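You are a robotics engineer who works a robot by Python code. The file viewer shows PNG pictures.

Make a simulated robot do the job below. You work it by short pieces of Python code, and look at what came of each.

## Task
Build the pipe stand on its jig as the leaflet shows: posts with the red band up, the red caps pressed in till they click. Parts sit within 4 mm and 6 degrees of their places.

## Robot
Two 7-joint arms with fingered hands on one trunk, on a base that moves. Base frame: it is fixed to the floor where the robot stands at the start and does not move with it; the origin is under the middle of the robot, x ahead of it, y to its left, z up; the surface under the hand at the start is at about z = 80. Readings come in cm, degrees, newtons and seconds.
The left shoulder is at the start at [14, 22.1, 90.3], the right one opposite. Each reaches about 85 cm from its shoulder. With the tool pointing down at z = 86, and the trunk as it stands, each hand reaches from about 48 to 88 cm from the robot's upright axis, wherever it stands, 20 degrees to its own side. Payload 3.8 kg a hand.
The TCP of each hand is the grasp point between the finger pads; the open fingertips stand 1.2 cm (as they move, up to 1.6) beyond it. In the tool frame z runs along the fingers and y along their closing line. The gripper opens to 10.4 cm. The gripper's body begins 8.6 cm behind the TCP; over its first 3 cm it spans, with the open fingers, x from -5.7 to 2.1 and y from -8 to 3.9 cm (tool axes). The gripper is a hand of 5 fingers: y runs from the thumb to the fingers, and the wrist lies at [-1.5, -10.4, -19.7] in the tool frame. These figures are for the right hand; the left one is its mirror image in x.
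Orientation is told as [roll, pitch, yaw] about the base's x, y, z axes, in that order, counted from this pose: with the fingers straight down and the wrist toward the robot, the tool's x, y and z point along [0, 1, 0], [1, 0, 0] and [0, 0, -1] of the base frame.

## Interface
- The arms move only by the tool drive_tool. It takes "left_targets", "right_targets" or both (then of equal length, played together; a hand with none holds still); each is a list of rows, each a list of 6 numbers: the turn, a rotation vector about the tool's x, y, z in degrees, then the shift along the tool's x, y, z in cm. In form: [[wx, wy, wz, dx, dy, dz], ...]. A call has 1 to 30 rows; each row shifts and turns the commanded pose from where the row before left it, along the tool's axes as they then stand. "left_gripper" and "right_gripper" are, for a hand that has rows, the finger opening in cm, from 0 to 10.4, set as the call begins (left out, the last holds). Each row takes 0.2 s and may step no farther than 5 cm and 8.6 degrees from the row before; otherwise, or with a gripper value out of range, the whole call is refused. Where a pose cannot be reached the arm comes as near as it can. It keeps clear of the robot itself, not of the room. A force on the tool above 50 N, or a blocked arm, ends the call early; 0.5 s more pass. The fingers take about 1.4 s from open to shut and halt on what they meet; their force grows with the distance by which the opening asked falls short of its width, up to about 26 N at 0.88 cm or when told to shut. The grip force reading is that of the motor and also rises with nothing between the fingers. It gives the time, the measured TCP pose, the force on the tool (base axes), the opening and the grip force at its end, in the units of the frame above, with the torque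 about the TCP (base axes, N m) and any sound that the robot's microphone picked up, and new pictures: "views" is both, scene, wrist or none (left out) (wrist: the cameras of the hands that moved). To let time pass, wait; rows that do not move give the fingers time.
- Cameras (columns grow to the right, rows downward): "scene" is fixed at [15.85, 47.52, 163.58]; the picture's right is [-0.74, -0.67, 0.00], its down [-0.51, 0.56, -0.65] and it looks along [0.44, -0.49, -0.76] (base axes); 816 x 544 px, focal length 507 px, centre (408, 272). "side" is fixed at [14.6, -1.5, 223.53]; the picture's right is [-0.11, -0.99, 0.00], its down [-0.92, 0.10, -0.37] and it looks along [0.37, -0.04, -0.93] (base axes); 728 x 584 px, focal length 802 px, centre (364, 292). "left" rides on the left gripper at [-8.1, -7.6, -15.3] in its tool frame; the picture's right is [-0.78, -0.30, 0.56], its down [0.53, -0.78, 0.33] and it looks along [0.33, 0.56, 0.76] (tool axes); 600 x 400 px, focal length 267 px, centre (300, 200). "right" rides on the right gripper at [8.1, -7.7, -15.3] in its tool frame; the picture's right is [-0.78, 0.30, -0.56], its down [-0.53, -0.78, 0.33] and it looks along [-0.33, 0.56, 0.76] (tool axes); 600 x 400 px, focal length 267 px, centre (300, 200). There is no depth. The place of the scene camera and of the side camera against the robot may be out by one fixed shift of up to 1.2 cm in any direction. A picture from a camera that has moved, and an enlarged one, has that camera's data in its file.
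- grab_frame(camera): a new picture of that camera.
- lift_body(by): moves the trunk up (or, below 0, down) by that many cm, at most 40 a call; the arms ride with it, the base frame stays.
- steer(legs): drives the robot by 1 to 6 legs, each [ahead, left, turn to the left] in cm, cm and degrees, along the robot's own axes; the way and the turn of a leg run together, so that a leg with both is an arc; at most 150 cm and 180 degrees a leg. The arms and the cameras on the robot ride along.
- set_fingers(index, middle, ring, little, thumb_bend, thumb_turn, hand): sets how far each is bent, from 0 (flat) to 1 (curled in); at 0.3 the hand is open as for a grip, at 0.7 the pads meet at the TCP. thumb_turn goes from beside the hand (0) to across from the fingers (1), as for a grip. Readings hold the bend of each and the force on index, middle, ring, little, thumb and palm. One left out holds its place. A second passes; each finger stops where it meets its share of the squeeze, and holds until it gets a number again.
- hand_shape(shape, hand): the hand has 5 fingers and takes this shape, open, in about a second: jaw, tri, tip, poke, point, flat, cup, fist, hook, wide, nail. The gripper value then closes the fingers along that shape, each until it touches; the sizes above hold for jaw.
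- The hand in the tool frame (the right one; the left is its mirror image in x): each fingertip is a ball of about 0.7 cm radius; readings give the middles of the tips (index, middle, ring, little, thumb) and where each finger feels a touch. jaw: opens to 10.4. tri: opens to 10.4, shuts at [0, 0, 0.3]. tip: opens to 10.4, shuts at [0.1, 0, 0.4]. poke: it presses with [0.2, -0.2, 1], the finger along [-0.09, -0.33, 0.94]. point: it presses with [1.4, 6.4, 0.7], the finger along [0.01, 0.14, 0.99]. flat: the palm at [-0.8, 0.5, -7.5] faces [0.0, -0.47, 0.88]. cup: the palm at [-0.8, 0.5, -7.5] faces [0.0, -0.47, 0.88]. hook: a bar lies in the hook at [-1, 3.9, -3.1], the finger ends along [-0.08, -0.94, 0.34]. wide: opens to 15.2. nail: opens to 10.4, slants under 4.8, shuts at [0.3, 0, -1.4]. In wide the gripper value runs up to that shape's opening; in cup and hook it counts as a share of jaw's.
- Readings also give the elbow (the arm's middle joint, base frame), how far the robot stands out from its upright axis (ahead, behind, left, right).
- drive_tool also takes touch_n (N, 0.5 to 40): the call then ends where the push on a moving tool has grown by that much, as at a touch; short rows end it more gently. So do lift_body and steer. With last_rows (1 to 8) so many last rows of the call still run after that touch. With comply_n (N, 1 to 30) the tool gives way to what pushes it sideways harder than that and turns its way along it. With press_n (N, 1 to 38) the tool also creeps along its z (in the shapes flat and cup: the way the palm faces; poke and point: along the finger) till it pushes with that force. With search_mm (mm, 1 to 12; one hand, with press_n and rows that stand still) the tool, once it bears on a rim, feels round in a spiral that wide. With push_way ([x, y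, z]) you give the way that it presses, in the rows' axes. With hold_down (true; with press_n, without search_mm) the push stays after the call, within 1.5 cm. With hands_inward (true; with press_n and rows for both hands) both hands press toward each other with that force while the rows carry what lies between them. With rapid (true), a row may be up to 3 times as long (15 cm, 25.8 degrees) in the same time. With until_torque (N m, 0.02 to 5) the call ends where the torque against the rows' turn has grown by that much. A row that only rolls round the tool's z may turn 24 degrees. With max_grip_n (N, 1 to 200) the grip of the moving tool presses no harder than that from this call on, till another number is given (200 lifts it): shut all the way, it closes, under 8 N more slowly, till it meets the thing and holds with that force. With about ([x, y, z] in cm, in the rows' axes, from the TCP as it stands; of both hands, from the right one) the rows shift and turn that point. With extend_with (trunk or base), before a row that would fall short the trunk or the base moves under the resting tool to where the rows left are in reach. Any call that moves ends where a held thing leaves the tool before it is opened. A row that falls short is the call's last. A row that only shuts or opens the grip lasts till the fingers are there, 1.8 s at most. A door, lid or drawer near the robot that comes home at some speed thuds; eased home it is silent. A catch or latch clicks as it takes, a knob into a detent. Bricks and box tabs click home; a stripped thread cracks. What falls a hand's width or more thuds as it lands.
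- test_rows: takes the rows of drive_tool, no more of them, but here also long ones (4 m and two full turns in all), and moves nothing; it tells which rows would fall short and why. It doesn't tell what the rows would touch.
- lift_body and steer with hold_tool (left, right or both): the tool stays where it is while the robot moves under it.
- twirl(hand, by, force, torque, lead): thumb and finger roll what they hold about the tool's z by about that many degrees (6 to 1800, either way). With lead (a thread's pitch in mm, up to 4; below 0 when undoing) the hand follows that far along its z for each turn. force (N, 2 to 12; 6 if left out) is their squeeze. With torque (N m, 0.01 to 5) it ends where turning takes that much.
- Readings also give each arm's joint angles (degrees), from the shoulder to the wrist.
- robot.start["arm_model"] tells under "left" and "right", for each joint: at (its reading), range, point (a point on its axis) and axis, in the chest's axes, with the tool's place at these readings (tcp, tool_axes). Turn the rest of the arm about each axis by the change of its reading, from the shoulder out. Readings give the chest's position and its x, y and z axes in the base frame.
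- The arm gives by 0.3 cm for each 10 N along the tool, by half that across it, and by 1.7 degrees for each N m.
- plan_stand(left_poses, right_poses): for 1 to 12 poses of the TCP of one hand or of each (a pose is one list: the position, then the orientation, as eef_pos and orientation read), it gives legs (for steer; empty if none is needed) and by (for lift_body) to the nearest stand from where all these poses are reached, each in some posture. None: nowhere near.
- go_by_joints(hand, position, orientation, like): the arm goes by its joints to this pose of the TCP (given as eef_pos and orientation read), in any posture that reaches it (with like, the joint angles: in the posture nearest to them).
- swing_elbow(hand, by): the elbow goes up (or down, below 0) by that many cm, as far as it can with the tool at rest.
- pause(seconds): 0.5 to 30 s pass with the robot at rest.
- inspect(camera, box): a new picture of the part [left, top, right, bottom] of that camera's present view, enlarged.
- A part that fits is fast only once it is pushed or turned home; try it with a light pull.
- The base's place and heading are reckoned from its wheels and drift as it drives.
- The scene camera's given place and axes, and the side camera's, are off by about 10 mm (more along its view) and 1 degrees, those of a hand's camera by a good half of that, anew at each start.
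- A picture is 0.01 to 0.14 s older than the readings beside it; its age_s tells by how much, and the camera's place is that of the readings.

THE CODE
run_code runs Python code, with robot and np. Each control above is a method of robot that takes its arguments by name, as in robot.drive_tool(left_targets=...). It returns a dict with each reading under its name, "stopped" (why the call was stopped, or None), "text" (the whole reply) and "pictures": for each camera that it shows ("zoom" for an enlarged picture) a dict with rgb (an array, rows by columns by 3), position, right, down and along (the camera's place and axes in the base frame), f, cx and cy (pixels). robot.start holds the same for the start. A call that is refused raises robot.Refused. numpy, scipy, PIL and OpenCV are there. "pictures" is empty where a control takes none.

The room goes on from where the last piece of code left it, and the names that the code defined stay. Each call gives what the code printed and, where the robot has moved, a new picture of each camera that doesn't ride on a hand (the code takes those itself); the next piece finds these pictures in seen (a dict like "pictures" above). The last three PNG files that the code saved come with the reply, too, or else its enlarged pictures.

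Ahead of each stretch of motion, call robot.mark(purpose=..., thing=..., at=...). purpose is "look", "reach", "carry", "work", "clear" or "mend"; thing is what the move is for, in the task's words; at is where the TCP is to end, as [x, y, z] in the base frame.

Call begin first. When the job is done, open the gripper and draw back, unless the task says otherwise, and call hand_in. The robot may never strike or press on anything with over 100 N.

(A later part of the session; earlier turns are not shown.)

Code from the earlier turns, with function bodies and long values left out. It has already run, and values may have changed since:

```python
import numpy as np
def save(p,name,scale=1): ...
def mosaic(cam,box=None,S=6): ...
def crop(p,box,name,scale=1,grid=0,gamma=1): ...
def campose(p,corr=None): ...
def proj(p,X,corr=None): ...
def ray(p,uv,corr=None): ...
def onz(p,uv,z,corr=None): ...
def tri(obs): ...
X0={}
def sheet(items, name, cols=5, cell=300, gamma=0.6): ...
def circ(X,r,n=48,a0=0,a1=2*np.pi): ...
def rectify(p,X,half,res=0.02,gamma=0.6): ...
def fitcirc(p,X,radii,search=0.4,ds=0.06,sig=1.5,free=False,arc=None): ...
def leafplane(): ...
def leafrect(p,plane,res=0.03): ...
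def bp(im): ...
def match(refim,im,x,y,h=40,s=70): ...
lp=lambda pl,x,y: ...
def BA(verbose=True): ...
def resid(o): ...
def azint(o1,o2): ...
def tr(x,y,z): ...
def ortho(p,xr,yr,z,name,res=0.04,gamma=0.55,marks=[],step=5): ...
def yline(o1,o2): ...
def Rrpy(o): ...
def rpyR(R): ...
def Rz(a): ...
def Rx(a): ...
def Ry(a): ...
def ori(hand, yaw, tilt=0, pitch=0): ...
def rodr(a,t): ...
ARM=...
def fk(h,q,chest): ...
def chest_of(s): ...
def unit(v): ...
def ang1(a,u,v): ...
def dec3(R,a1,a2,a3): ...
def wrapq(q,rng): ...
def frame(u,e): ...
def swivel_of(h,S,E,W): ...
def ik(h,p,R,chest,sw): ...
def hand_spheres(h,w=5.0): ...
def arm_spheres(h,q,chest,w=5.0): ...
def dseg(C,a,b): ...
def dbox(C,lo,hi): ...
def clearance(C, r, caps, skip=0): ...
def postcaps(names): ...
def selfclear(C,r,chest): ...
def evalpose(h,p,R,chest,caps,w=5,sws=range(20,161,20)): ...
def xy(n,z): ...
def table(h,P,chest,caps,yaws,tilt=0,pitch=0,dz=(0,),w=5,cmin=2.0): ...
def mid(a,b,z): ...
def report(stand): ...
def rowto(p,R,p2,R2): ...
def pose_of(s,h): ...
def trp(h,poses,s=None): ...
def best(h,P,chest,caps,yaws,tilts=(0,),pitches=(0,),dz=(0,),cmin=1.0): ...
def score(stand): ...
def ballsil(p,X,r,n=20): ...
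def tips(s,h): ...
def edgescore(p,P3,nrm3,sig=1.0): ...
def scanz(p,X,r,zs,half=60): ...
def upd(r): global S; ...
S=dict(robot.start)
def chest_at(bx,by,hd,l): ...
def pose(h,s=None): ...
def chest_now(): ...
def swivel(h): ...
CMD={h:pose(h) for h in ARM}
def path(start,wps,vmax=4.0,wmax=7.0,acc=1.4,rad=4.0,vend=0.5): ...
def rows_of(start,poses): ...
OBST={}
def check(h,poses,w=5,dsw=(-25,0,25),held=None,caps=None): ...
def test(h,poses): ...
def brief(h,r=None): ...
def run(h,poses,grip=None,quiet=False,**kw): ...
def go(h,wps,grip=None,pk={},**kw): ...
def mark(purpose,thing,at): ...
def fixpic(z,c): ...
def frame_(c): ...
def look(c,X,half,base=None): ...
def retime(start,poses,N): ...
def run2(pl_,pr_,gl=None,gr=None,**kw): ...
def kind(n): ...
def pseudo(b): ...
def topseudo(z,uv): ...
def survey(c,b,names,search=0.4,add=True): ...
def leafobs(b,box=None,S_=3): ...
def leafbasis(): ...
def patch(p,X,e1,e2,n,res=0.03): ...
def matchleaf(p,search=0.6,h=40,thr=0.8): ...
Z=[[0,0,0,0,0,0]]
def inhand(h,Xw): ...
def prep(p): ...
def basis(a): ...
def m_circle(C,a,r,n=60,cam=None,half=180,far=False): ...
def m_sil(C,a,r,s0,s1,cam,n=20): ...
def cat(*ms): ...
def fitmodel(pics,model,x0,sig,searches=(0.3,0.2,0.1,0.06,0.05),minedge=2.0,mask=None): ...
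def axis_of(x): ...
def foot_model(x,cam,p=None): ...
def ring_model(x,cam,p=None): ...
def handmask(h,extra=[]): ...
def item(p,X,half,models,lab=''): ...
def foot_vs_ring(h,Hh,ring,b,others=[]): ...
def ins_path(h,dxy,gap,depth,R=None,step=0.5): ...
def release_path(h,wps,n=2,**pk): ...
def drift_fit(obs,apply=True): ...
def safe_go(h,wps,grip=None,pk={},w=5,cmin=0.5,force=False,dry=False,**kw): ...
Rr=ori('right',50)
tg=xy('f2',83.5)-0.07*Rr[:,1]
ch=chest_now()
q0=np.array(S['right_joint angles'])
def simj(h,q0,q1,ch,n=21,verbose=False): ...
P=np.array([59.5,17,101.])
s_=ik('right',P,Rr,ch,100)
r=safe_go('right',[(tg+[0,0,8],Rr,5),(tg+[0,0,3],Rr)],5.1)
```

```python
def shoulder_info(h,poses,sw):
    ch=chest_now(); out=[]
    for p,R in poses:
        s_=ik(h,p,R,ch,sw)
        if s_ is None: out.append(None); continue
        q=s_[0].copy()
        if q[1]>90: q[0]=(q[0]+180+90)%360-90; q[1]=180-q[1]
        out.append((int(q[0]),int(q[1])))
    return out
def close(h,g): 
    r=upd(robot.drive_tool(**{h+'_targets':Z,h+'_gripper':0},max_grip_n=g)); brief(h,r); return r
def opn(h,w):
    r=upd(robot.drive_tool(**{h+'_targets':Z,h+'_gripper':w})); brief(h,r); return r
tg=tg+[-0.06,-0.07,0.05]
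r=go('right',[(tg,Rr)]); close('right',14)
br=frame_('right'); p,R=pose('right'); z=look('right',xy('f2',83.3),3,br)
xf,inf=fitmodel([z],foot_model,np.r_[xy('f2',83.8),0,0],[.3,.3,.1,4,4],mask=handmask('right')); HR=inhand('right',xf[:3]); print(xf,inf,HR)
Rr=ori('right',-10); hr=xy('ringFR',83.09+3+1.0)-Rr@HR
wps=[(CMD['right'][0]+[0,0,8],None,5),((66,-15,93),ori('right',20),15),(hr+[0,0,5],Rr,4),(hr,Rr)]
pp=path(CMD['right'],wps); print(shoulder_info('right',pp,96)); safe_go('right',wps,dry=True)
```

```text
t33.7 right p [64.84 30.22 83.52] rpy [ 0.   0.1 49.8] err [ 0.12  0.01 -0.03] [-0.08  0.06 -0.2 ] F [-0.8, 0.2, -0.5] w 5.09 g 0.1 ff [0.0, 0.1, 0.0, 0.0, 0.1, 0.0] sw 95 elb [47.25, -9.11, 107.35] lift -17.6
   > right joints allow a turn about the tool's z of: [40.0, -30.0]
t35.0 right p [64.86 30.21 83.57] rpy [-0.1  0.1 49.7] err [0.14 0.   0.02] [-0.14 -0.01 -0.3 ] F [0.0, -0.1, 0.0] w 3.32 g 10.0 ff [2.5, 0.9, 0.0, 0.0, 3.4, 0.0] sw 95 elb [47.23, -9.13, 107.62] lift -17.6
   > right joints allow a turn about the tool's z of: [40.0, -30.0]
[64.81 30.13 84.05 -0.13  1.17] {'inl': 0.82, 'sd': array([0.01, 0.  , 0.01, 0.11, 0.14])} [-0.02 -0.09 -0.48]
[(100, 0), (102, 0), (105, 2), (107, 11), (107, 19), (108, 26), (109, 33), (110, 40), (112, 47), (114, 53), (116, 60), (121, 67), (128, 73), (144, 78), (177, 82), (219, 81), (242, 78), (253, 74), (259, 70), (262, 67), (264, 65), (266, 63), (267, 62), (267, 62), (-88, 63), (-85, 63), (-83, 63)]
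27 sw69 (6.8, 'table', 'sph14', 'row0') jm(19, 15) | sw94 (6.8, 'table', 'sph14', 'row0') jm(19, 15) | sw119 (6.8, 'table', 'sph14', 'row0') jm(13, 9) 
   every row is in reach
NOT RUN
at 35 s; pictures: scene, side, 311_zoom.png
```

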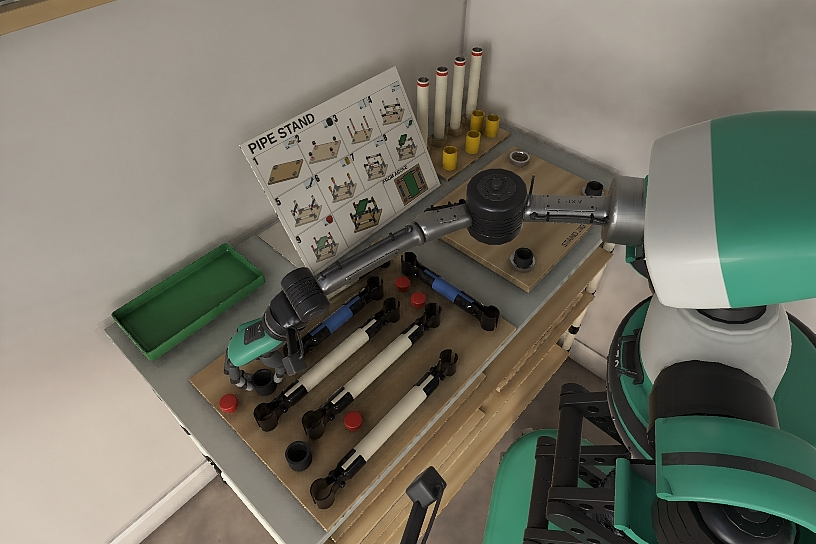

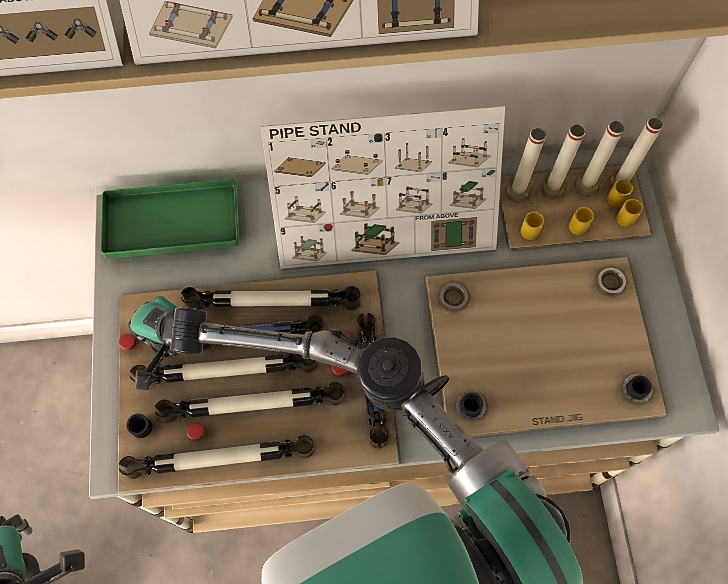

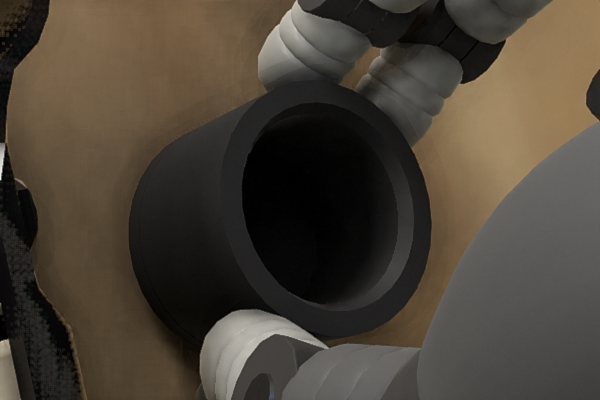

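```python
def close(h,g,n=3):
    r=upd(robot.drive_tool(**{h+'_targets':Z*9,h+'_gripper':0},max_grip_n=g)); brief(h,r); return r
mark('carry','black foot',hr)
r=run('right',[CMD['right']]*2+pp); print(S['right_joint angles'])
br=frame_('right'); fr,rr_,i2,zr=foot_vs_ring('right',HR,'ringFR',br,['scene']); sheet(i2,'a.png',cols=2,cell=520)
```

```text
t41.9 right p [ 68.43 -54.07  86.41] rpy [ -0.   -0.2 -10.2] err [ 0.11  0.06 -0.2 ] [-0.04 -0.2  -0.2 ] F [0.0, 0.5, -0.2] w 2.89 g 14.0 ff [7.9, 5.3, 0.0, 0.0, 12.7, 0.0] sw 83 elb [24.85, -53.92, 105.45] lift -17.6
   > right joints allow a turn about the tool's z of: [160.0, -100.0]
[118.6, 117.5, -103.7, 96.9, 71.5, -56.4, 18.3]
right foot [ 68.36 -54.14  86.91   0.94   2.72] {'inl': 0.77, 'sd': array([0.01, 0.01, 0.01, 0.15, 0.11])} pred [ 68.34 -54.07  86.89] 
   ring [ 68.15 -54.19  83.18] {'inl': 0.41, 'sd': array([0.01, 0.02, 0.04])} map [ 68.22 -54.13  83.09]  bottom-ring [ 0.16 -0.08  0.73]
    scene [ 68.36 -53.93  86.9    0.55   2.99] {'inl': 0.7, 'sd': array([0.02, 0.04, 0.03, 0.13, 0.1 ])} bottom-ring [0.1  0.04 0.81]
at 42 s; pictures: scene, side, a.png
```

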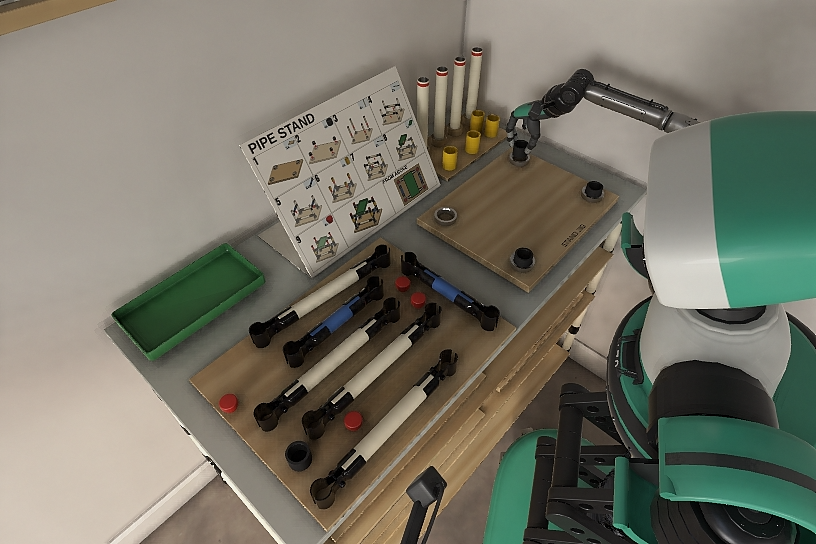

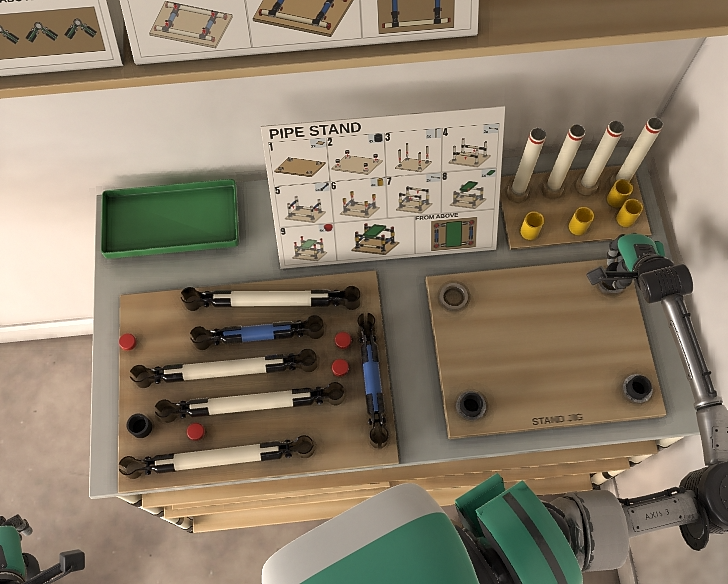

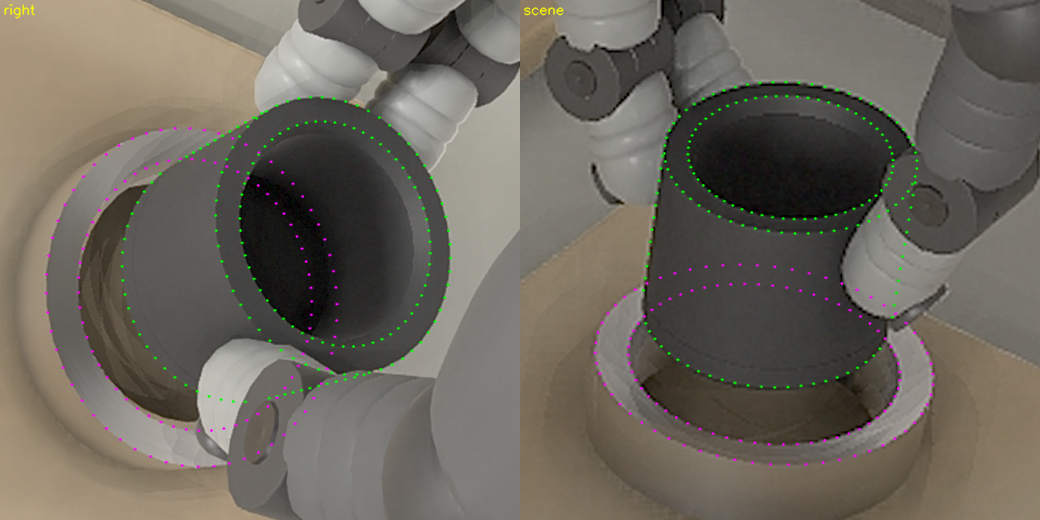

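```python
def rot_to(a,b):
    a=unit(a);b=unit(b); c=np.cross(a,b); s=np.linalg.norm(c)
    return np.eye(3) if s<1e-9 else rodr(c/s,np.arctan2(s,a@b))
def moved(h,Q,Pfrom,Pto): p,R=CMD[h]; return np.asarray(Pto)+Q@(p-Pfrom),Q@R
def down_path(start,first,depth,step=0.5,n0=2):
    a,R=first; n=max(1,int(np.ceil(depth/step)))
    return retime(start,[first],n0)+[(a-[0,0,depth*(i+1)/n],R) for i in range(n)]
def seat_foot(h,ax,off,ring):
    bot=X0[ring]+off
    pp=down_path(CMD[h],moved(h,rot_to(ax,[0,0,1]),bot,X0[ring]+[0,0,0.3]),1.6)
    mark('carry','black foot',pp[-1][0]); r=run(h,pp,touch_n=10)
    z=look('scene',xy(ring,84.3),3.5); x,inf=fitmodel([z],foot_model,np.r_[xy(ring,84.9),0,0],[.2,.2,.3,2,2],mask=handmask(h)); print('seated',x,inf,x[:3]-X0[ring])
    sheet([item(z,xy(ring,84.3),3.5,[(foot_model,x)])],'a.png',cols=1,cell=450); return x
x=seat_foot('right',axis_of([0.7,2.85]),np.array([0.13,-0.02,0.78]),'ringFR')
```

```text
t43.5 right p [ 68.15 -54.29  84.62] rpy [  2.8  -0.4 -10. ] err [-0.   -0.04  0.09] [-0.16 -0.18  0.  ] F [0.3, 0.9, 1.9] w 2.94 g 13.9 ff [7.8, 4.2, 0.1, 0.0, 13.0, 0.0] sw 85 elb [24.53, -53.86, 105.18] lift -17.6
   > right joints allow a turn about the tool's z of: [160.0, -90.0]
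seated [ 68.15 -54.04  85.04  -0.32  -0.54] {'inl': 0.64, 'sd': array([0.07, 0.14, 0.11, 0.14, 0.11])} [-0.07  0.09  1.94]
at 44 s; pictures: scene, side, a.png
```

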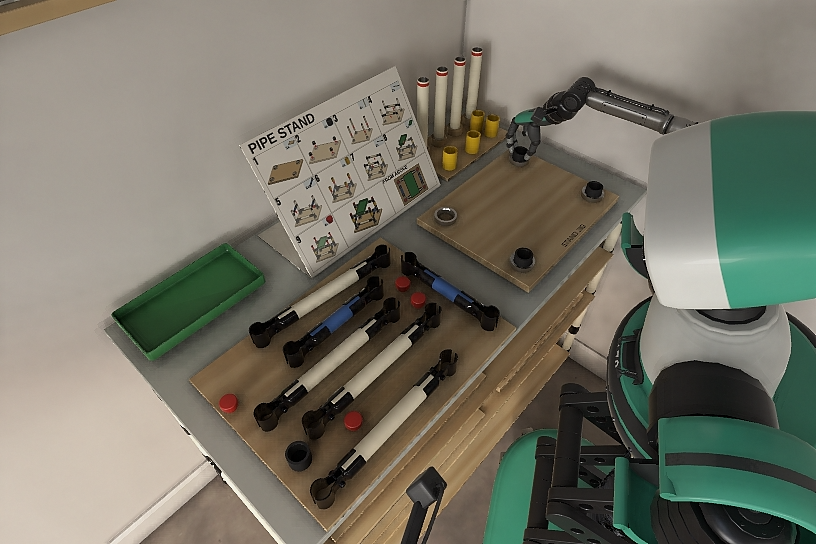

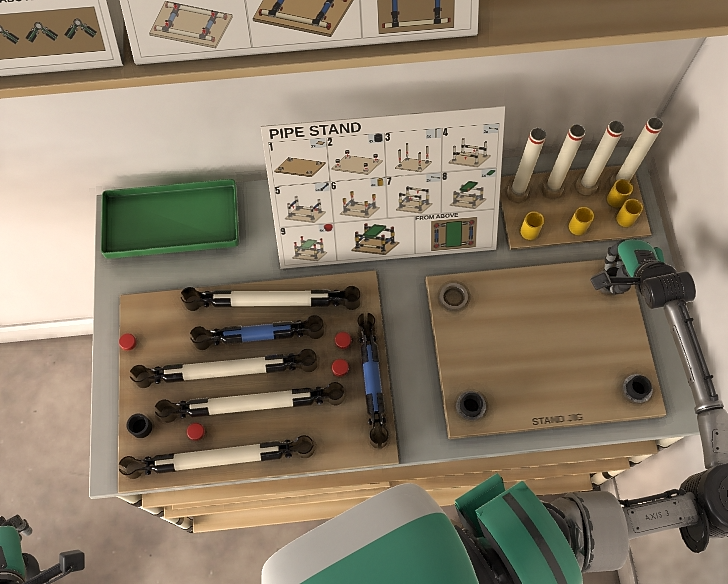

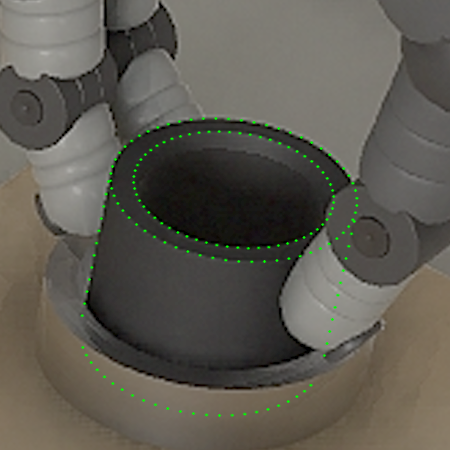

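```python
Rr=ori('right',55); tg=xy('f3',83.55)-0.07*Rr[:,1]
mark('clear','black foot',CMD['right'][0]+[0,0,8]); opn('right',5.2)
mark('reach','black foot',tg)
wps=[(CMD['right'][0]+[0,0,9],None,5),((65,-15,93),ori('right',25),15),(tg+[0,0,8],Rr,5),(tg+[0,0,2.5],Rr)]
r=safe_go('right',wps)
if r:
    print(S['right_joint angles'])
    br=frame_('right'); o2,i2=survey('right',br,['f3']); sheet(i2,'a.png',cols=2,cell=400)
```

```text
t45.2 right p [ 68.18 -54.24  84.46] rpy [  2.8  -0.4 -10.1] err [ 0.03  0.01 -0.07] [-0.16 -0.18 -0.1 ] F [0.1, -0.4, 0.4] w 5.16 g 0.0 ff [0.0, 0.0, 0.0, 0.0, 0.0, 0.0] sw 85 elb [24.53, -53.86, 105.18] lift -17.6
   > right joints allow a turn about the tool's z of: [160.0, -90.0]
29 sw59 (7.4, 'table', 'sph27', 'row12') jm(15, 26) | sw84 (7.7, 'table', 'sph14', 'row0') jm(17, 12) | sw109 (7.7, 'table', 'sph14', 'row0') jm(17, 28) 
   every row is in reach
t52.2 right p [50.12 34.55 85.93] rpy [ 0.1 -0.1 54.9] err [-0.05  0.   -0.12] [ 0.14  0.02 -0.1 ] F [-0.5, 0.1, -0.6] w 5.16 g 0.1 ff [0.0, 0.0, 0.1, 0.0, 0.0, 0.0] sw 91 elb [46.56, -8.03, 107.83] lift -17.6
   > right joints allow a turn about the tool's z of: [50.0, -70.0]
[99.1, -4.3, -93.0, 67.9, 60.7, -60.3, 50.8]
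right f3 off [ 0.11 -0.19  0.  ] [1.9  1.55] 4.0
at 52 s; pictures: scene, side, a.png
```

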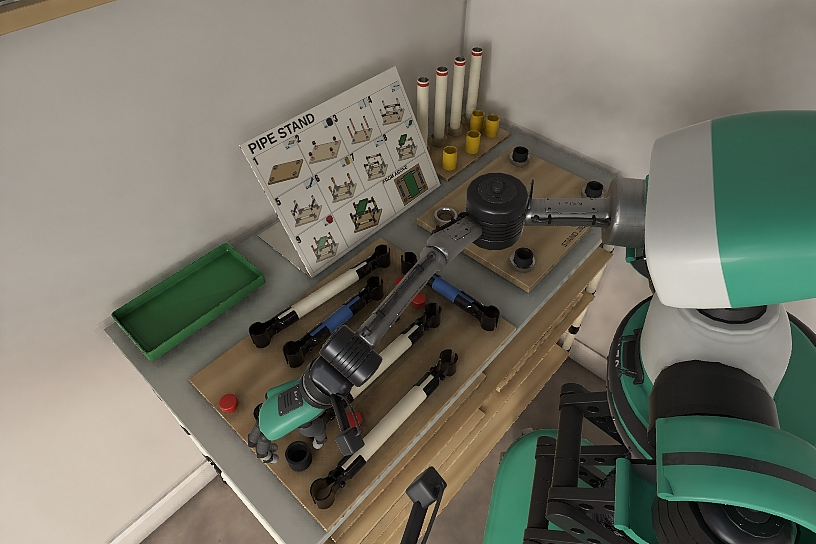

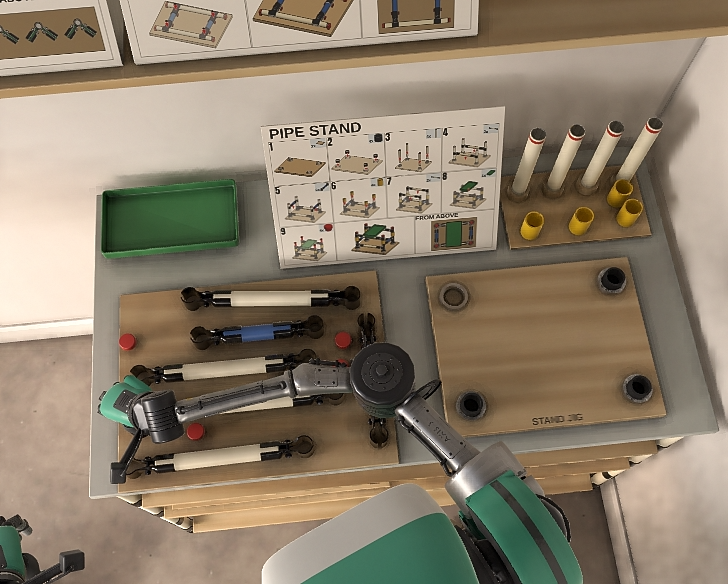

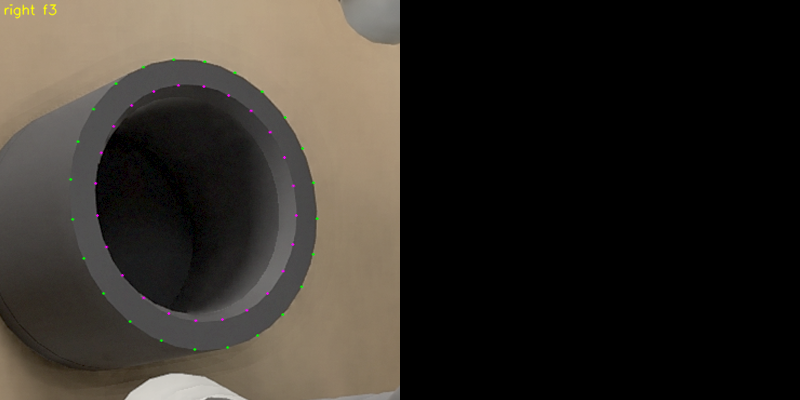

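```python
def rel(h,Xseen): return CMD[h][0]+(np.asarray(Xseen)-pose(h)[0])
tg=rel('right',onz(o2[0][0],o2[0][2],83.8)); tg[2]=83.55; tg=tg-0.07*Rr[:,1]
r=go('right',[(tg,Rr)]); close('right',14)
br=frame_('right'); z=look('right',xy('f3',83.3),3,br)
xf,inf=fitmodel([z],foot_model,np.r_[xy('f3',83.8),0,0],[.3,.3,.1,4,4],mask=handmask('right')); HR=inhand('right',xf[:3]); print(xf,inf,HR)
Rr=ori('right',15); hr=xy('ringFL',83.09+3+1.0)-Rr@HR
mark('carry','black foot',hr)
r=safe_go('right',[(CMD['right'][0]+[0,0,8],None,5),((64,5,93),ori('right',35),15),(hr+[0,0,5],Rr,4),(hr,Rr)])
if r:
    br=frame_('right'); fr,rr_,i2,zr=foot_vs_ring('right',HR,'ringFL',br,['scene']); sheet(i2,'a.png',cols=2,cell=520)
```

```text
t53.2 right p [50.38 34.26 83.64] rpy [ 0.1 -0.1 54.9] err [ 0.04 -0.1   0.09] [ 0.14  0.02 -0.1 ] F [-0.3, -0.1, 0.5] w 5.16 g 0.1 ff [0.1, 0.0, 0.1, 0.0, 0.0, 0.0] sw 89 elb [46.48, -7.86, 106.32] lift -17.6
   > right joints allow a turn about the tool's z of: [50.0, -60.0]
t55.7 right p [50.37 34.25 83.65] rpy [ 0.1 -0.1 54.9] err [ 0.03 -0.11  0.1 ] [ 0.14  0.02 -0.1 ] F [-0.1, -0.2, -0.1] w 2.97 g 14.4 ff [7.0, 6.6, 0.0, 0.0, 13.5, 0.0] sw 89 elb [46.48, -7.86, 106.32] lift -17.6
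   > right joints allow a turn about the tool's z of: [50.0, -60.0]
[50.13 34.64 83.96 -0.6   0.43] {'inl': 0.33, 'sd': array([0.02, 0.01, 0.03, 0.38, 0.26])} [ 0.43  0.18 -0.31]
21 sw63 (6.8, 'table', 'sph14', 'row0') jm(17, 1) | sw88 (6.8, 'table', 'sph14', 'row0') jm(19, 1) | sw113 (6.8, 'table', 'sph14', 'row0') jm(16, 0) 
   every row is in reach
t60.9 right p [ 68.28 -24.39  86.78] rpy [ 0.1  0.1 15.1] err [ 0.    0.16 -0.  ] [0.07 0.12 0.1 ] F [-0.5, -0.6, 0.2] w 2.87 g 14.1 ff [6.9, 6.7, 0.0, 0.0, 12.9, 0.0] sw 93 elb [35.13, -51.5, 109.47] lift -17.6
   > right joints allow a turn about the tool's z of: [140.0, -190.0]
right foot [ 68.39 -24.2   86.91   3.02  -6.15] {'inl': 0.39, 'sd': array([0.02, 0.01, 0.03, 0.26, 0.22])} pred [ 68.34 -23.93  87.09] 
   ring [ 68.42 -24.17  83.08] {'inl': 0.44, 'sd': array([0.01, 0.01, 0.03])} map [ 68.34 -24.09  83.09]  bottom-ring [-0.18  0.29  0.85]
    scene [ 68.27 -24.04  87.17   0.07   1.25] {'inl': 0.79, 'sd': array([0.06, 0.08, 0.09, 0.13, 0.12])} bottom-ring [-0.08 -0.02  1.08]
at 61 s; pictures: scene, side, a.png
```

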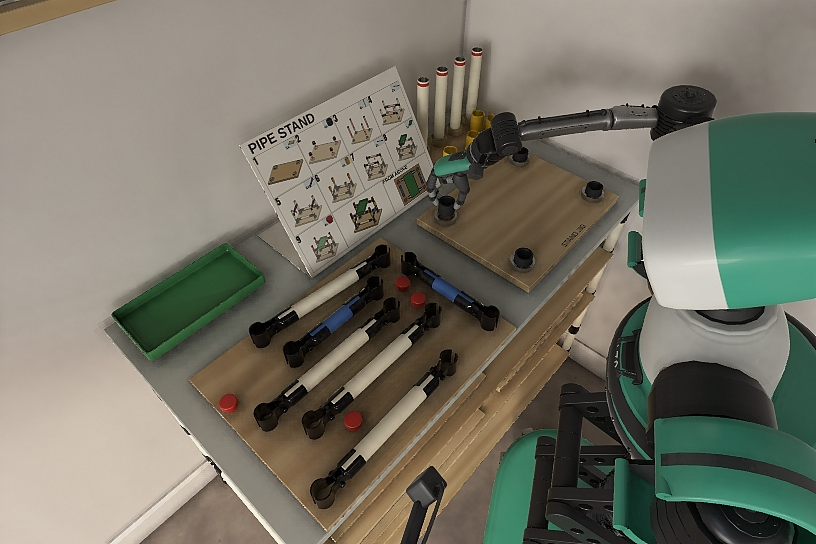

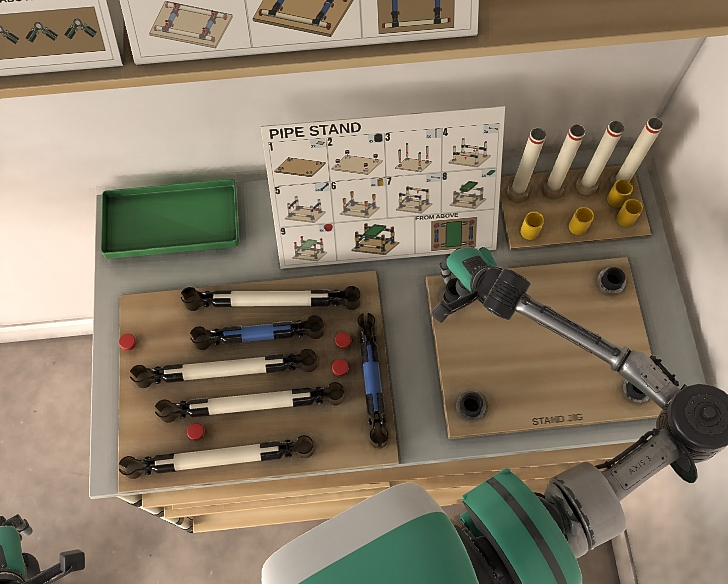

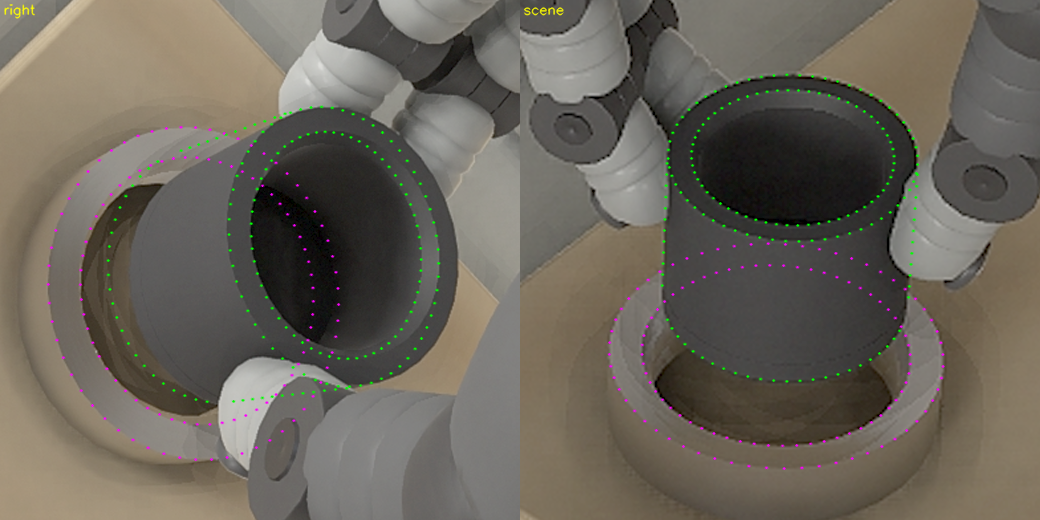

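```python
fit1=fitmodel
def fitmodel(pics,model,x0,sig,starts=6,spread=None,good=0.68,**kw):
    rng=np.random.default_rng(0); b=None
    for k in range(starts):
        xs=np.array(x0,float)+(0 if k==0 else rng.normal(size=len(x0))*(np.array(sig)*0.7 if spread is None else np.array(spread)))
        x,inf=fit1(pics,model,xs,sig,**kw)
        if b is None or inf['inl']>b[1]['inl']+0.01: b=(x,inf)
        if b[1]['inl']>=good: break
    return b
HR=np.array([0,0,-0.3])
fr,rr_,i2,zr=foot_vs_ring('right',HR,'ringFL',br,['scene']); sheet(i2,'a.png',cols=2,cell=520)
```

```text
right foot [ 68.42 -24.23  87.04   0.35   1.15] {'inl': 0.82, 'sd': array([0.01, 0.01, 0.01, 0.14, 0.13])} pred [ 68.28 -24.39  87.08] 
   ring [ 68.42 -24.17  83.08] {'inl': 0.45, 'sd': array([0.01, 0.01, 0.03])} map [ 68.34 -24.09  83.09]  bottom-ring [-0.01 -0.13  0.96]
    scene [ 68.34 -24.14  87.06   0.01   1.34] {'inl': 0.78, 'sd': array([0.04, 0.06, 0.06, 0.13, 0.12])} bottom-ring [-0.   -0.12  0.97]
at 61 s; pictures: a.png
```

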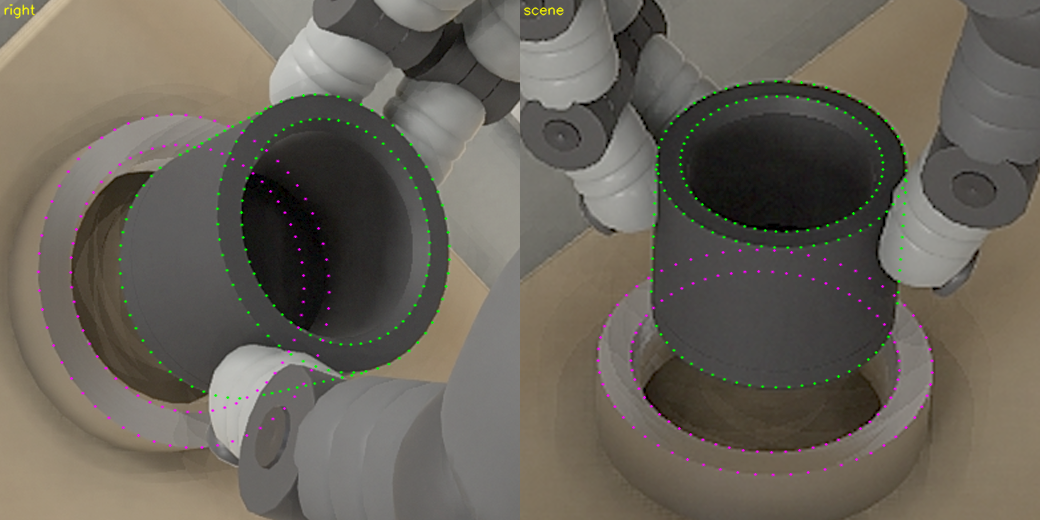

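```python
x=seat_foot('right',axis_of([0.2,1.25]),np.array([-0.01,-0.125,0.965]),'ringFL')
mark('clear','black foot',CMD['right'][0]+[0,0,8]); opn('right',5.2)
B_=S['robot x, y, heading']
def fine(h,P,chest,caps,yaws,tilt=0,pitch=0,dz=(0,),sws=(65,80,95,110)):
    out=[]
    for yaw in yaws:
        m=[]
        for sw in sws:
            c=99
            for d in dz:
                e=evalpose(h,np.array(P)+[0,0,d],ori(h,yaw,tilt,pitch),chest,caps,sws=[sw]); c=min(c,e[0][1] if e else -9)
            m.append(c)
        if max(m)>0.5: out.append('%d:'%yaw+'/'.join('%d'%min(9,np.floor(v)) if v>-9 else 'x' for v in m))
    return ' '.join(out)
for l in (15,22,27):
    ch=chest_at(B_[0],B_[1],B_[2],l); print('== lift',l)
    for tl in (0,25,45):
        print(' tilt',tl)
        for n in ['post4','post3','post2','post1']: print('  ',n,fine('right',xy(n,100.3),ch,postcaps(['FR'] if n!='post4' else []),range(-105,1,15),tilt=tl,dz=(0,4)))
        for n,oth in [('FR',['FL']),('FL',['FR']),('NR',['FR','FL']),('NL',['FR','NR','FL'])]:
            print('   at',n,fine('right',xy('ring'+n,101.7),ch,postcaps(oth),range(-150,106,15),tilt=tl,dz=(0,5)))
```

```text
t62.4 right p [ 68.44 -24.39  84.54] rpy [ 1.2 -0.5 15.1] err [0.16 0.1  0.03] [0.04 0.03 0.11] F [-0.3, 0.2, 3.0] w 2.87 g 13.9 ff [7.3, 6.4, 0.0, 0.0, 13.5, 0.1] sw 95 elb [34.73, -51.41, 109.3] lift -17.6
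   > right joints allow a turn about the tool's z of: [140.0, -190.0]
seated [ 68.39 -24.18  84.86  -0.14   0.27] {'inl': 0.7, 'sd': array([0.07, 0.09, 0.1 , 0.15, 0.13])} [ 0.04 -0.09  1.77]
t64.1 right p [ 68.37 -24.39  84.43] rpy [ 1.2 -0.4 15.1] err [ 0.09  0.1  -0.08] [0.01 0.12 0.11] F [1.0, -0.2, 0.2] w 5.12 g 0.0 ff [0.0, 0.0, 0.0, 0.0, 0.0, 0.0] sw 95 elb [34.73, -51.41, 109.3] lift -17.6
   > right joints allow a turn about the tool's z of: [140.0, -190.0]
== lift 15
 tilt 0
   post4 
   post3 
   post2 -30:5/5/5/5
   post1 -45:2/2/2/2 -30:3/3/3/3 -15:4/4/4/4 0:3/3/3/3
   at FR -105:x/x/x/7 -90:x/x/9/9 -75:x/9/9/9 -60:8/8/8/8 -45:8/8/8/8 -30:8/8/8/8 -15:8/8/8/8 0:7/7/7/7 15:4/4/4/5 30:2/2/2/2 45:0/0/0/0
   at FL -60:x/x/x/9 -45:x/x/9/9 -30:x/9/9/9 -15:9/9/9/9 0:9/9/9/9 15:9/9/9/9 30:9/9/9/9 45:9/9/9/9 60:9/9/9/9 75:9/9/9/9 90:8/8/8/8 105:6/6/6/6
   at NR -105:x/x/x/9 -90:x/x/9/x -45:8/x/x/x -30:8/x/x/x 30:2/x/x/x 45:0/0/x/x
   at NL 75:9/9/9/9 90:8/9/9/9 105:5/9/9/9
 tilt 25
   post4 
   post3 -90:7/7/7/7 -75:8/8/8/8 -60:7/7/7/7 -45:6/6/6/6
   post2 -90:7/7/7/7 -75:7/7/7/7 -60:7/7/7/7 -45:6/6/6/6 -30:5/5/5/5
   post1 -90:0/0/0/0 -75:1/1/1/1 -60:1/1/1/1 -45:2/2/2/2 -30:3/3/3/3 -15:4/4/4/4
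   at FR -120:x/x/x/9 -105:x/x/9/9 -90:9/9/9/9 -75:9/9/9/9 -60:8/8/8/8 -45:7/7/7/7 -30:5/5/5/5 -15:2/2/2/2
   at FL -75:x/x/x/9 -60:x/x/9/9 -45:9/9/9/9 -30:9/9/9/9 -15:9/9/9/9 0:9/9/9/9 15:9/9/9/9 30:9/9/9/9 45:9/9/9/9 60:9/9/8/8 75:7/7/7/6 90:x/x/6/6
   at NR 
   at NL 45:9/9/9/9 60:7/9/9/x 75:5/9/9/x 90:3/7/9/x 105:2/5/9/x
 tilt 45
   post4 -105:3/3/3/3 -90:2/2/2/2 -75:1/1/1/1 -60:0/0/0/0
   post3 -105:8/8/8/8 -90:7/8/8/8 -75:5/6/6/6 -60:4/5/5/5 -45:5/5/5/5
   post2 -105:6/6/6/6 -90:7/7/7/7 -75:8/8/8/8 -60:7/7/7/7 -45:5/5/5/5 -30:4/5/5/5
   post1 -90:1/1/1/1 -75:1/1/1/1 -60:1/1/1/1 -45:2/2/2/2 -30:3/3/3/3 -15:4/4/4/4
   at FR -120:x/x/9/9 -105:9/9/9/9 -90:9/9/9/9 -75:9/9/9/9 -60:7/7/7/7 -45:5/5/5/5 -30:1/1/1/1
   at FL -75:x/x/9/9 -60:9/9/9/9 -45:9/9/9/9 -30:9/9/9/9 -15:9/9/9/9 0:9/9/9/9 15:9/9/9/9 30:9/9/9/x 45:9/9/9/x 60:9/9/9/x 75:x/x/9/x
   at NR -60:7/x/x/x
   at NL 30:9/9/9/x 45:6/8/9/x 60:4/6/9/x 75:2/4/8/x 90:2/4/7/x 105:x/x/5/x
== lift 22
 tilt 0
   post4 
   post3 
   post2 
   post1 -30:3/3/3/3 -15:4/4/4/4 0:3/3/3/3
   at FR -120:x/x/x/6 -105:x/x/7/7 -90:x/x/9/9 -75:9/9/9/9 -60:8/8/8/8 -45:8/8/8/8 -30:8/8/8/8 -15:8/8/8/8 0:7/7/7/7 15:4/4/4/4 30:2/2/2/2 45:0/0/0/1
   at FL -75:x/x/x/9 -60:x/x/9/9 -45:x/x/9/9 -30:x/9/9/9 -15:9/9/9/9 0:9/9/9/9 15:9/9/9/9 30:9/9/9/9 45:9/9/9/9 60:9/9/9/9 75:9/9/9/9 90:8/8/8/8 105:6/6/6/6
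   at NR -120:x/x/x/8 -105:x/x/x/9 -90:x/x/8/9 -75:x/8/8/9 -60:8/8/8/x -45:8/x/x/x -30:8/x/x/x 15:5/x/x/x 30:2/x/x/x 45:0/0/1/x
   at NL 75:8/7/7/9 90:9/8/8/9 105:9/8/8/9
 tilt 25
   post4 
   post3 -75:8/8/8/8 -60:7/7/7/7
   post2 -90:7/7/7/7 -75:7/7/7/7 -60:7/7/7/7 -45:6/6/6/6 -30:5/5/5/5
   post1 -90:0/0/0/0 -75:1/1/1/1 -60:1/1/1/1 -45:2/2/2/2 -30:3/3/3/3 -15:4/4/4/4
   at FR -135:x/x/x/9 -120:x/x/9/9 -105:x/9/9/9 -90:9/8/8/9 -75:8/8/8/8 -60:8/8/7/8 -45:7/7/7/7 -30:5/5/5/5 -15:2/2/2/2
   at FL -90:x/x/x/9 -75:x/x/9/9 -60:x/9/9/9 -45:9/9/9/9 -30:9/9/9/9 -15:9/9/9/9 0:9/9/9/9 15:9/9/9/9 30:9/9/9/9 45:9/9/9/9 60:9/8/8/8 75:7/7/7/6 90:x/6/6/6
   at NR -120:x/x/x/9
   at NL 45:8/7/7/8 60:8/8/8/8 75:8/8/8/9 90:6/9/9/9 105:5/8/9/9
 tilt 45
   post4 -90:2/2/2/2 -75:1/1/1/1 -60:0/0/0/0
   post3 -105:8/8/8/8 -90:8/8/8/8 -75:6/6/6/6 -60:5/5/5/5 -45:5/5/5/5
   post2 -105:6/6/6/6 -90:7/7/7/7 -75:8/8/8/8 -60:7/7/7/7 -45:5/5/5/5 -30:5/5/5/4
   post1 -90:1/1/1/1 -75:1/1/1/1 -60:1/1/1/1 -45:2/2/2/2 -30:3/3/3/3 -15:4/4/4/4
   at FR -120:x/9/9/x -105:9/8/8/9 -90:9/8/8/8 -75:8/7/7/8 -60:7/7/7/7 -45:5/5/5/5 -30:1/1/1/1
   at FL -75:x/9/9/x -60:9/9/9/9 -45:9/9/9/9 -30:9/9/9/9 -15:9/8/8/9 0:9/9/9/9 15:9/9/9/9 30:9/9/9/x 45:9/9/9/x 60:9/9/9/x
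   at NR -60:7/x/x/x
   at NL 15:9/9/9/9 30:9/8/8/8 45:8/7/7/x 60:6/8/8/x 75:4/7/9/x 90:4/6/8/8 105:x/5/7/7
== lift 27
 tilt 0
   post4 
   post3 
   post2 
   post1 
   at FR -120:x/x/x/6 -105:x/x/7/7 -90:x/9/9/9 -75:9/9/9/9 -60:8/8/8/8 -45:8/8/8/8 -30:8/8/8/8 -15:8/7/7/8 0:7/7/7/7 15:4/4/4/4 30:2/2/2/2 45:0/0/0/1
   at FL -90:x/x/x/9 -75:x/x/x/9 -60:x/x/9/9 -45:x/9/9/9 -30:9/9/9/9 -15:9/9/9/9 0:9/9/9/9 15:9/9/9/9 30:9/9/9/9 45:9/9/9/9 60:9/9/9/9 75:9/9/9/9 90:8/8/8/8 105:6/6/6/6
   at NR -120:x/x/x/7 -105:x/x/x/7 -90:x/x/7/7 -75:x/7/7/8 -60:8/8/8/8 -45:8/8/8/x 15:5/x/x/x 30:2/2/2/x 45:0/0/1/1
   at NL -150:x/x/x/9 -75:x/x/x/9 60:8/7/6/7 75:8/7/7/7 90:8/7/7/8 105:9/8/8/9
 tilt 25
   post4 
   post3 
   post2 -75:7/7/7/7 -60:7/7/7/7 -45:6/6/6/6
   post1 -75:1/1/1/1 -60:1/1/1/1 -45:2/2/2/2 -30:3/3/3/3
   at FR -135:x/x/x/9 -120:x/x/9/9 -105:9/9/9/9 -90:9/8/8/9 -75:8/7/7/8 -60:8/7/7/7 -45:7/7/7/7 -30:5/5/5/5 -15:2/2/2/2
   at FL -90:x/x/x/9 -75:x/9/9/9 -60:9/9/9/9 -45:9/9/9/9 -30:9/9/9/9 -15:9/9/9/9 0:9/9/9/9 15:9/9/9/9 30:9/9/9/9 45:9/9/9/9 60:8/8/8/8 75:7/6/6/6 90:6/6/6/6
   at NR -120:x/x/7/7 -105:x/7/7/8
   at NL 30:8/7/6/7 45:8/7/6/7 60:8/7/7/8 75:9/8/8/9 90:8/9/9/9 105:8/9/9/9
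 tilt 45
   post4 
   post3 -90:8/8/8/8 -75:6/6/6/6 -60:5/5/5/5
   post2 -105:6/6/6/6 -90:7/7/7/7 -75:8/8/8/8 -60:7/7/7/7 -45:5/5/5/5
   post1 -90:1/1/1/1 -75:1/1/1/1 -60:1/1/1/1 -45:2/2/2/2 -30:3/3/3/3
   at FR -120:9/9/9/x -105:9/8/8/x -90:8/7/7/7 -75:8/7/7/7 -60:7/7/6/7 -45:5/5/5/5 -30:1/1/1/1
   at FL -75:9/9/9/x -60:9/9/9/9 -45:9/9/9/9 -30:9/8/8/9 -15:9/8/8/9 0:9/9/9/9 15:9/9/9/9 30:9/9/9/x 45:9/9/9/x 60:9/9/9/x
   at NR -135:x/x/x/7
   at NL 15:9/7/7/7 30:8/7/6/7 45:8/7/7/7 60:7/8/8/8 75:6/8/9/9 90:6/8/8/8 105:x/7/7/7
at 64 s; pictures: scene, side, a.png
```

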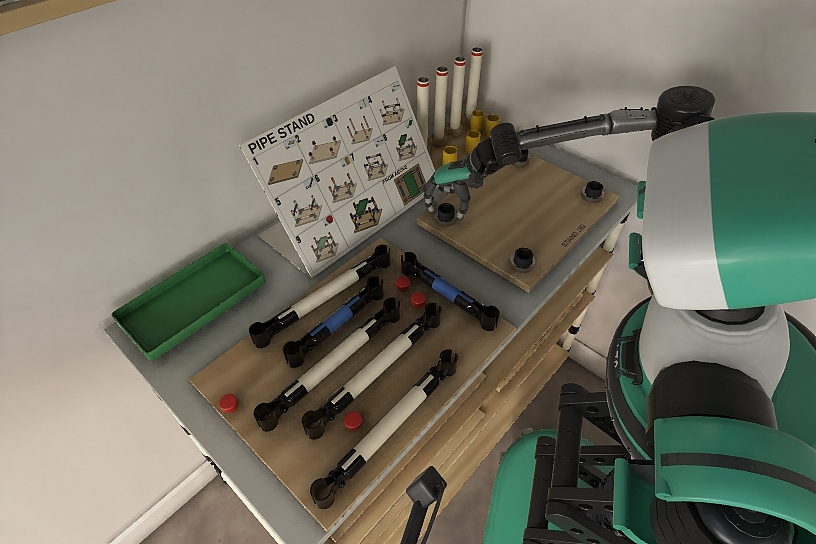

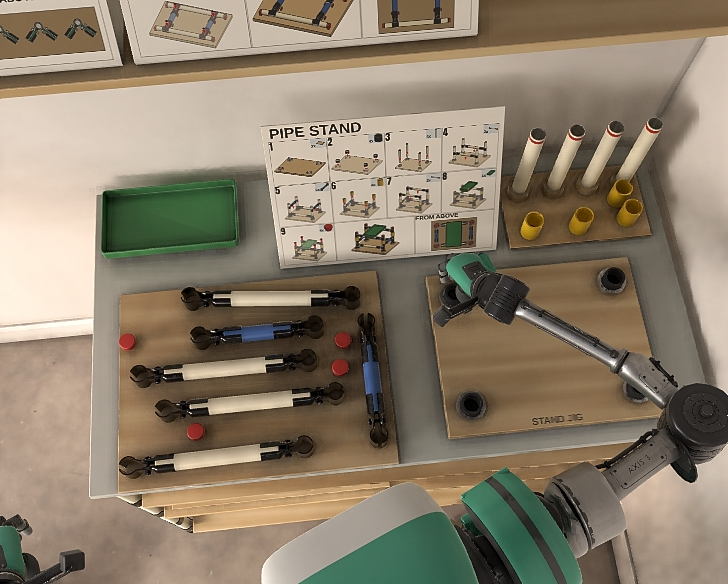

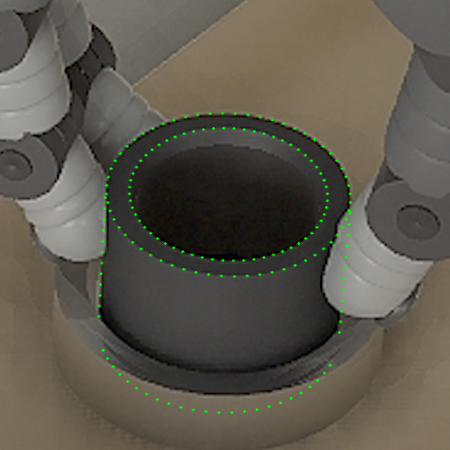

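```python
def qA(h,P,R,ch,sw):
    s_=ik(h,np.array(P,float),R,ch,sw)
    if s_ is None: return None
    q=s_[0].copy()
    if not(20<=q[0]<=200):
        q[0]=(q[0]+180+90)%360-90; q[1]=180-q[1]; q[2]=(q[2]+360)%360-180
    return q
def wd(h,P,R,ch): return round(float(np.linalg.norm(np.array(P)+R@ARM[h]['Wt']-(ch[0]@ARM[h]['S']+ch[1]))),1)
for l in (20,22,24,26):
    ch=chest_at(B_[0],B_[1],B_[2],l); print('== lift',l)
    for n,tls,ys in [('post1',(0,10),(-15,-30,-45)),('post2',(10,20),(-45,-60)),('post3',(20,30),(-60,-75)),('post4',(40,50),(-75,-90))]:
        print('  ',n,[(tl,y,wd('right',xy(n,100.5+4),ori('right',y,tl),ch)) for tl in tls for y in ys])
    for tl in (0,10):
        for y in (-60,-75,-90):
            print('   NR',tl,y,[qA('right',xy('ringNR',102+dz),ori('right',y,tl),ch,85).round().astype(int).tolist() for dz in(0,5)])
```

```text
== lift 20
   post1 [(0, -15, 61.1), (0, -30, 61.3), (0, -45, 62.2), (10, -15, 61.0), (10, -30, 60.1), (10, -45, 60.1)]
   post2 [(10, -45, 61.8), (10, -60, 62.4), (20, -45, 60.2), (20, -60, 60.0)]
   post3 [(20, -60, 62.3), (20, -75, 62.8), (30, -60, 60.3), (30, -75, 60.1)]
   post4 [(40, -75, 60.8), (40, -90, 61.1), (50, -75, 59.1), (50, -90, 58.9)]
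   NR 0 -60 [[98, 143, -76, 135, 64, -91, 74], [93, 141, -65, 132, 71, -95, 72]]
   NR 0 -75 [[98, 137, -77, 133, 62, -103, 89], [93, 135, -65, 130, 69, -107, 87]]
   NR 0 -90 [[97, 131, -77, 130, 62, -113, 104], [92, 129, -65, 127, 68, -117, 101]]
   NR 10 -60 [[98, 151, -77, 137, 67, -80, 75], [94, 149, -66, 133, 75, -84, 73]]
   NR 10 -75 [[98, 145, -77, 137, 62, -92, 92], [94, 143, -66, 134, 70, -96, 90]]
   NR 10 -90 [[98, 138, -78, 136, 60, -105, 108], [94, 136, -66, 133, 67, -108, 105]]
== lift 22
   post1 [(0, -15, 61.6), (0, -30, 61.8), (0, -45, 62.8), (10, -15, 61.5), (10, -30, 60.6), (10, -45, 60.7)]
   post2 [(10, -45, 62.2), (10, -60, 62.9), (20, -45, 60.6), (20, -60, 60.5)]
   post3 [(20, -60, 62.7), (20, -75, 63.3), (30, -60, 60.8), (30, -75, 60.7)]
   post4 [(40, -75, 61.4), (40, -90, 61.6), (50, -75, 59.7), (50, -90, 59.6)]
   NR 0 -60 [[97, 141, -81, 135, 60, -91, 76], [93, 140, -70, 133, 68, -95, 74]]
   NR 0 -75 [[97, 135, -82, 133, 58, -102, 91], [93, 133, -70, 131, 65, -106, 89]]
   NR 0 -90 [[98, 129, -83, 130, 59, -112, 106], [92, 127, -70, 127, 65, -116, 103]]
   NR 10 -60 [[98, 149, -82, 137, 62, -79, 77], [94, 147, -71, 135, 71, -83, 75]]
   NR 10 -75 [[98, 143, -83, 137, 58, -91, 94], [94, 142, -71, 135, 66, -95, 92]]
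   NR 10 -90 [[98, 136, -83, 136, 56, -104, 110], [94, 135, -71, 133, 64, -108, 108]]
== lift 24
   post1 [(0, -15, 62.2), (0, -30, 62.4), (0, -45, 63.4), (10, -15, 62.1), (10, -30, 61.3), (10, -45, 61.3)]
   post2 [(10, -45, 62.8), (10, -60, 63.5), (20, -45, 61.2), (20, -60, 61.1)]
   post3 [(20, -60, 63.3), (20, -75, 63.9), (30, -60, 61.4), (30, -75, 61.3)]
   post4 [(40, -75, 62.0), (40, -90, 62.3), (50, -75, 60.4), (50, -90, 60.3)]
   NR 0 -60 [[97, 140, -87, 135, 55, -90, 78], [93, 138, -75, 133, 64, -94, 76]]
   NR 0 -75 [[97, 133, -88, 133, 54, -101, 93], [93, 132, -75, 131, 62, -105, 91]]
   NR 0 -90 [[98, 127, -88, 129, 56, -111, 108], [92, 126, -76, 127, 62, -115, 106]]
   NR 10 -60 [[97, 147, -87, 137, 57, -78, 80], [94, 146, -76, 135, 66, -82, 78]]
   NR 10 -75 [[97, 141, -88, 137, 53, -90, 97], [94, 140, -76, 135, 62, -94, 94]]
   NR 10 -90 [[98, 135, -89, 135, 53, -103, 112], [94, 133, -77, 134, 60, -107, 110]]
== lift 26
   post1 [(0, -15, 62.9), (0, -30, 63.2), (0, -45, 64.2), (10, -15, 62.8), (10, -30, 62.0), (10, -45, 62.1)]
   post2 [(10, -45, 63.5), (10, -60, 64.2), (20, -45, 61.9), (20, -60, 61.8)]
   post3 [(20, -60, 63.9), (20, -75, 64.6), (30, -60, 62.1), (30, -75, 62.0)]
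   post4 [(40, -75, 62.7), (40, -90, 63.1), (50, -75, 61.2), (50, -90, 61.2)]
   NR 0 -60 [[97, 138, -92, 134, 52, -89, 80], [93, 136, -80, 133, 60, -93, 78]]
   NR 0 -75 [[97, 131, -93, 132, 51, -100, 96], [93, 130, -81, 131, 59, -104, 93]]
   NR 0 -90 [[98, 125, -94, 128, 53, -110, 110], [93, 124, -81, 127, 60, -114, 108]]
   NR 10 -60 [[96, 145, -93, 136, 53, -77, 82], [93, 144, -81, 135, 62, -81, 80]]
   NR 10 -75 [[97, 139, -93, 136, 49, -90, 99], [93, 138, -82, 136, 58, -94, 97]]
   NR 10 -90 [[98, 133, -94, 134, 49, -102, 115], [93, 131, -82, 133, 57, -106, 112]]
at 64 s; pictures: none, as the robot has not moved
```

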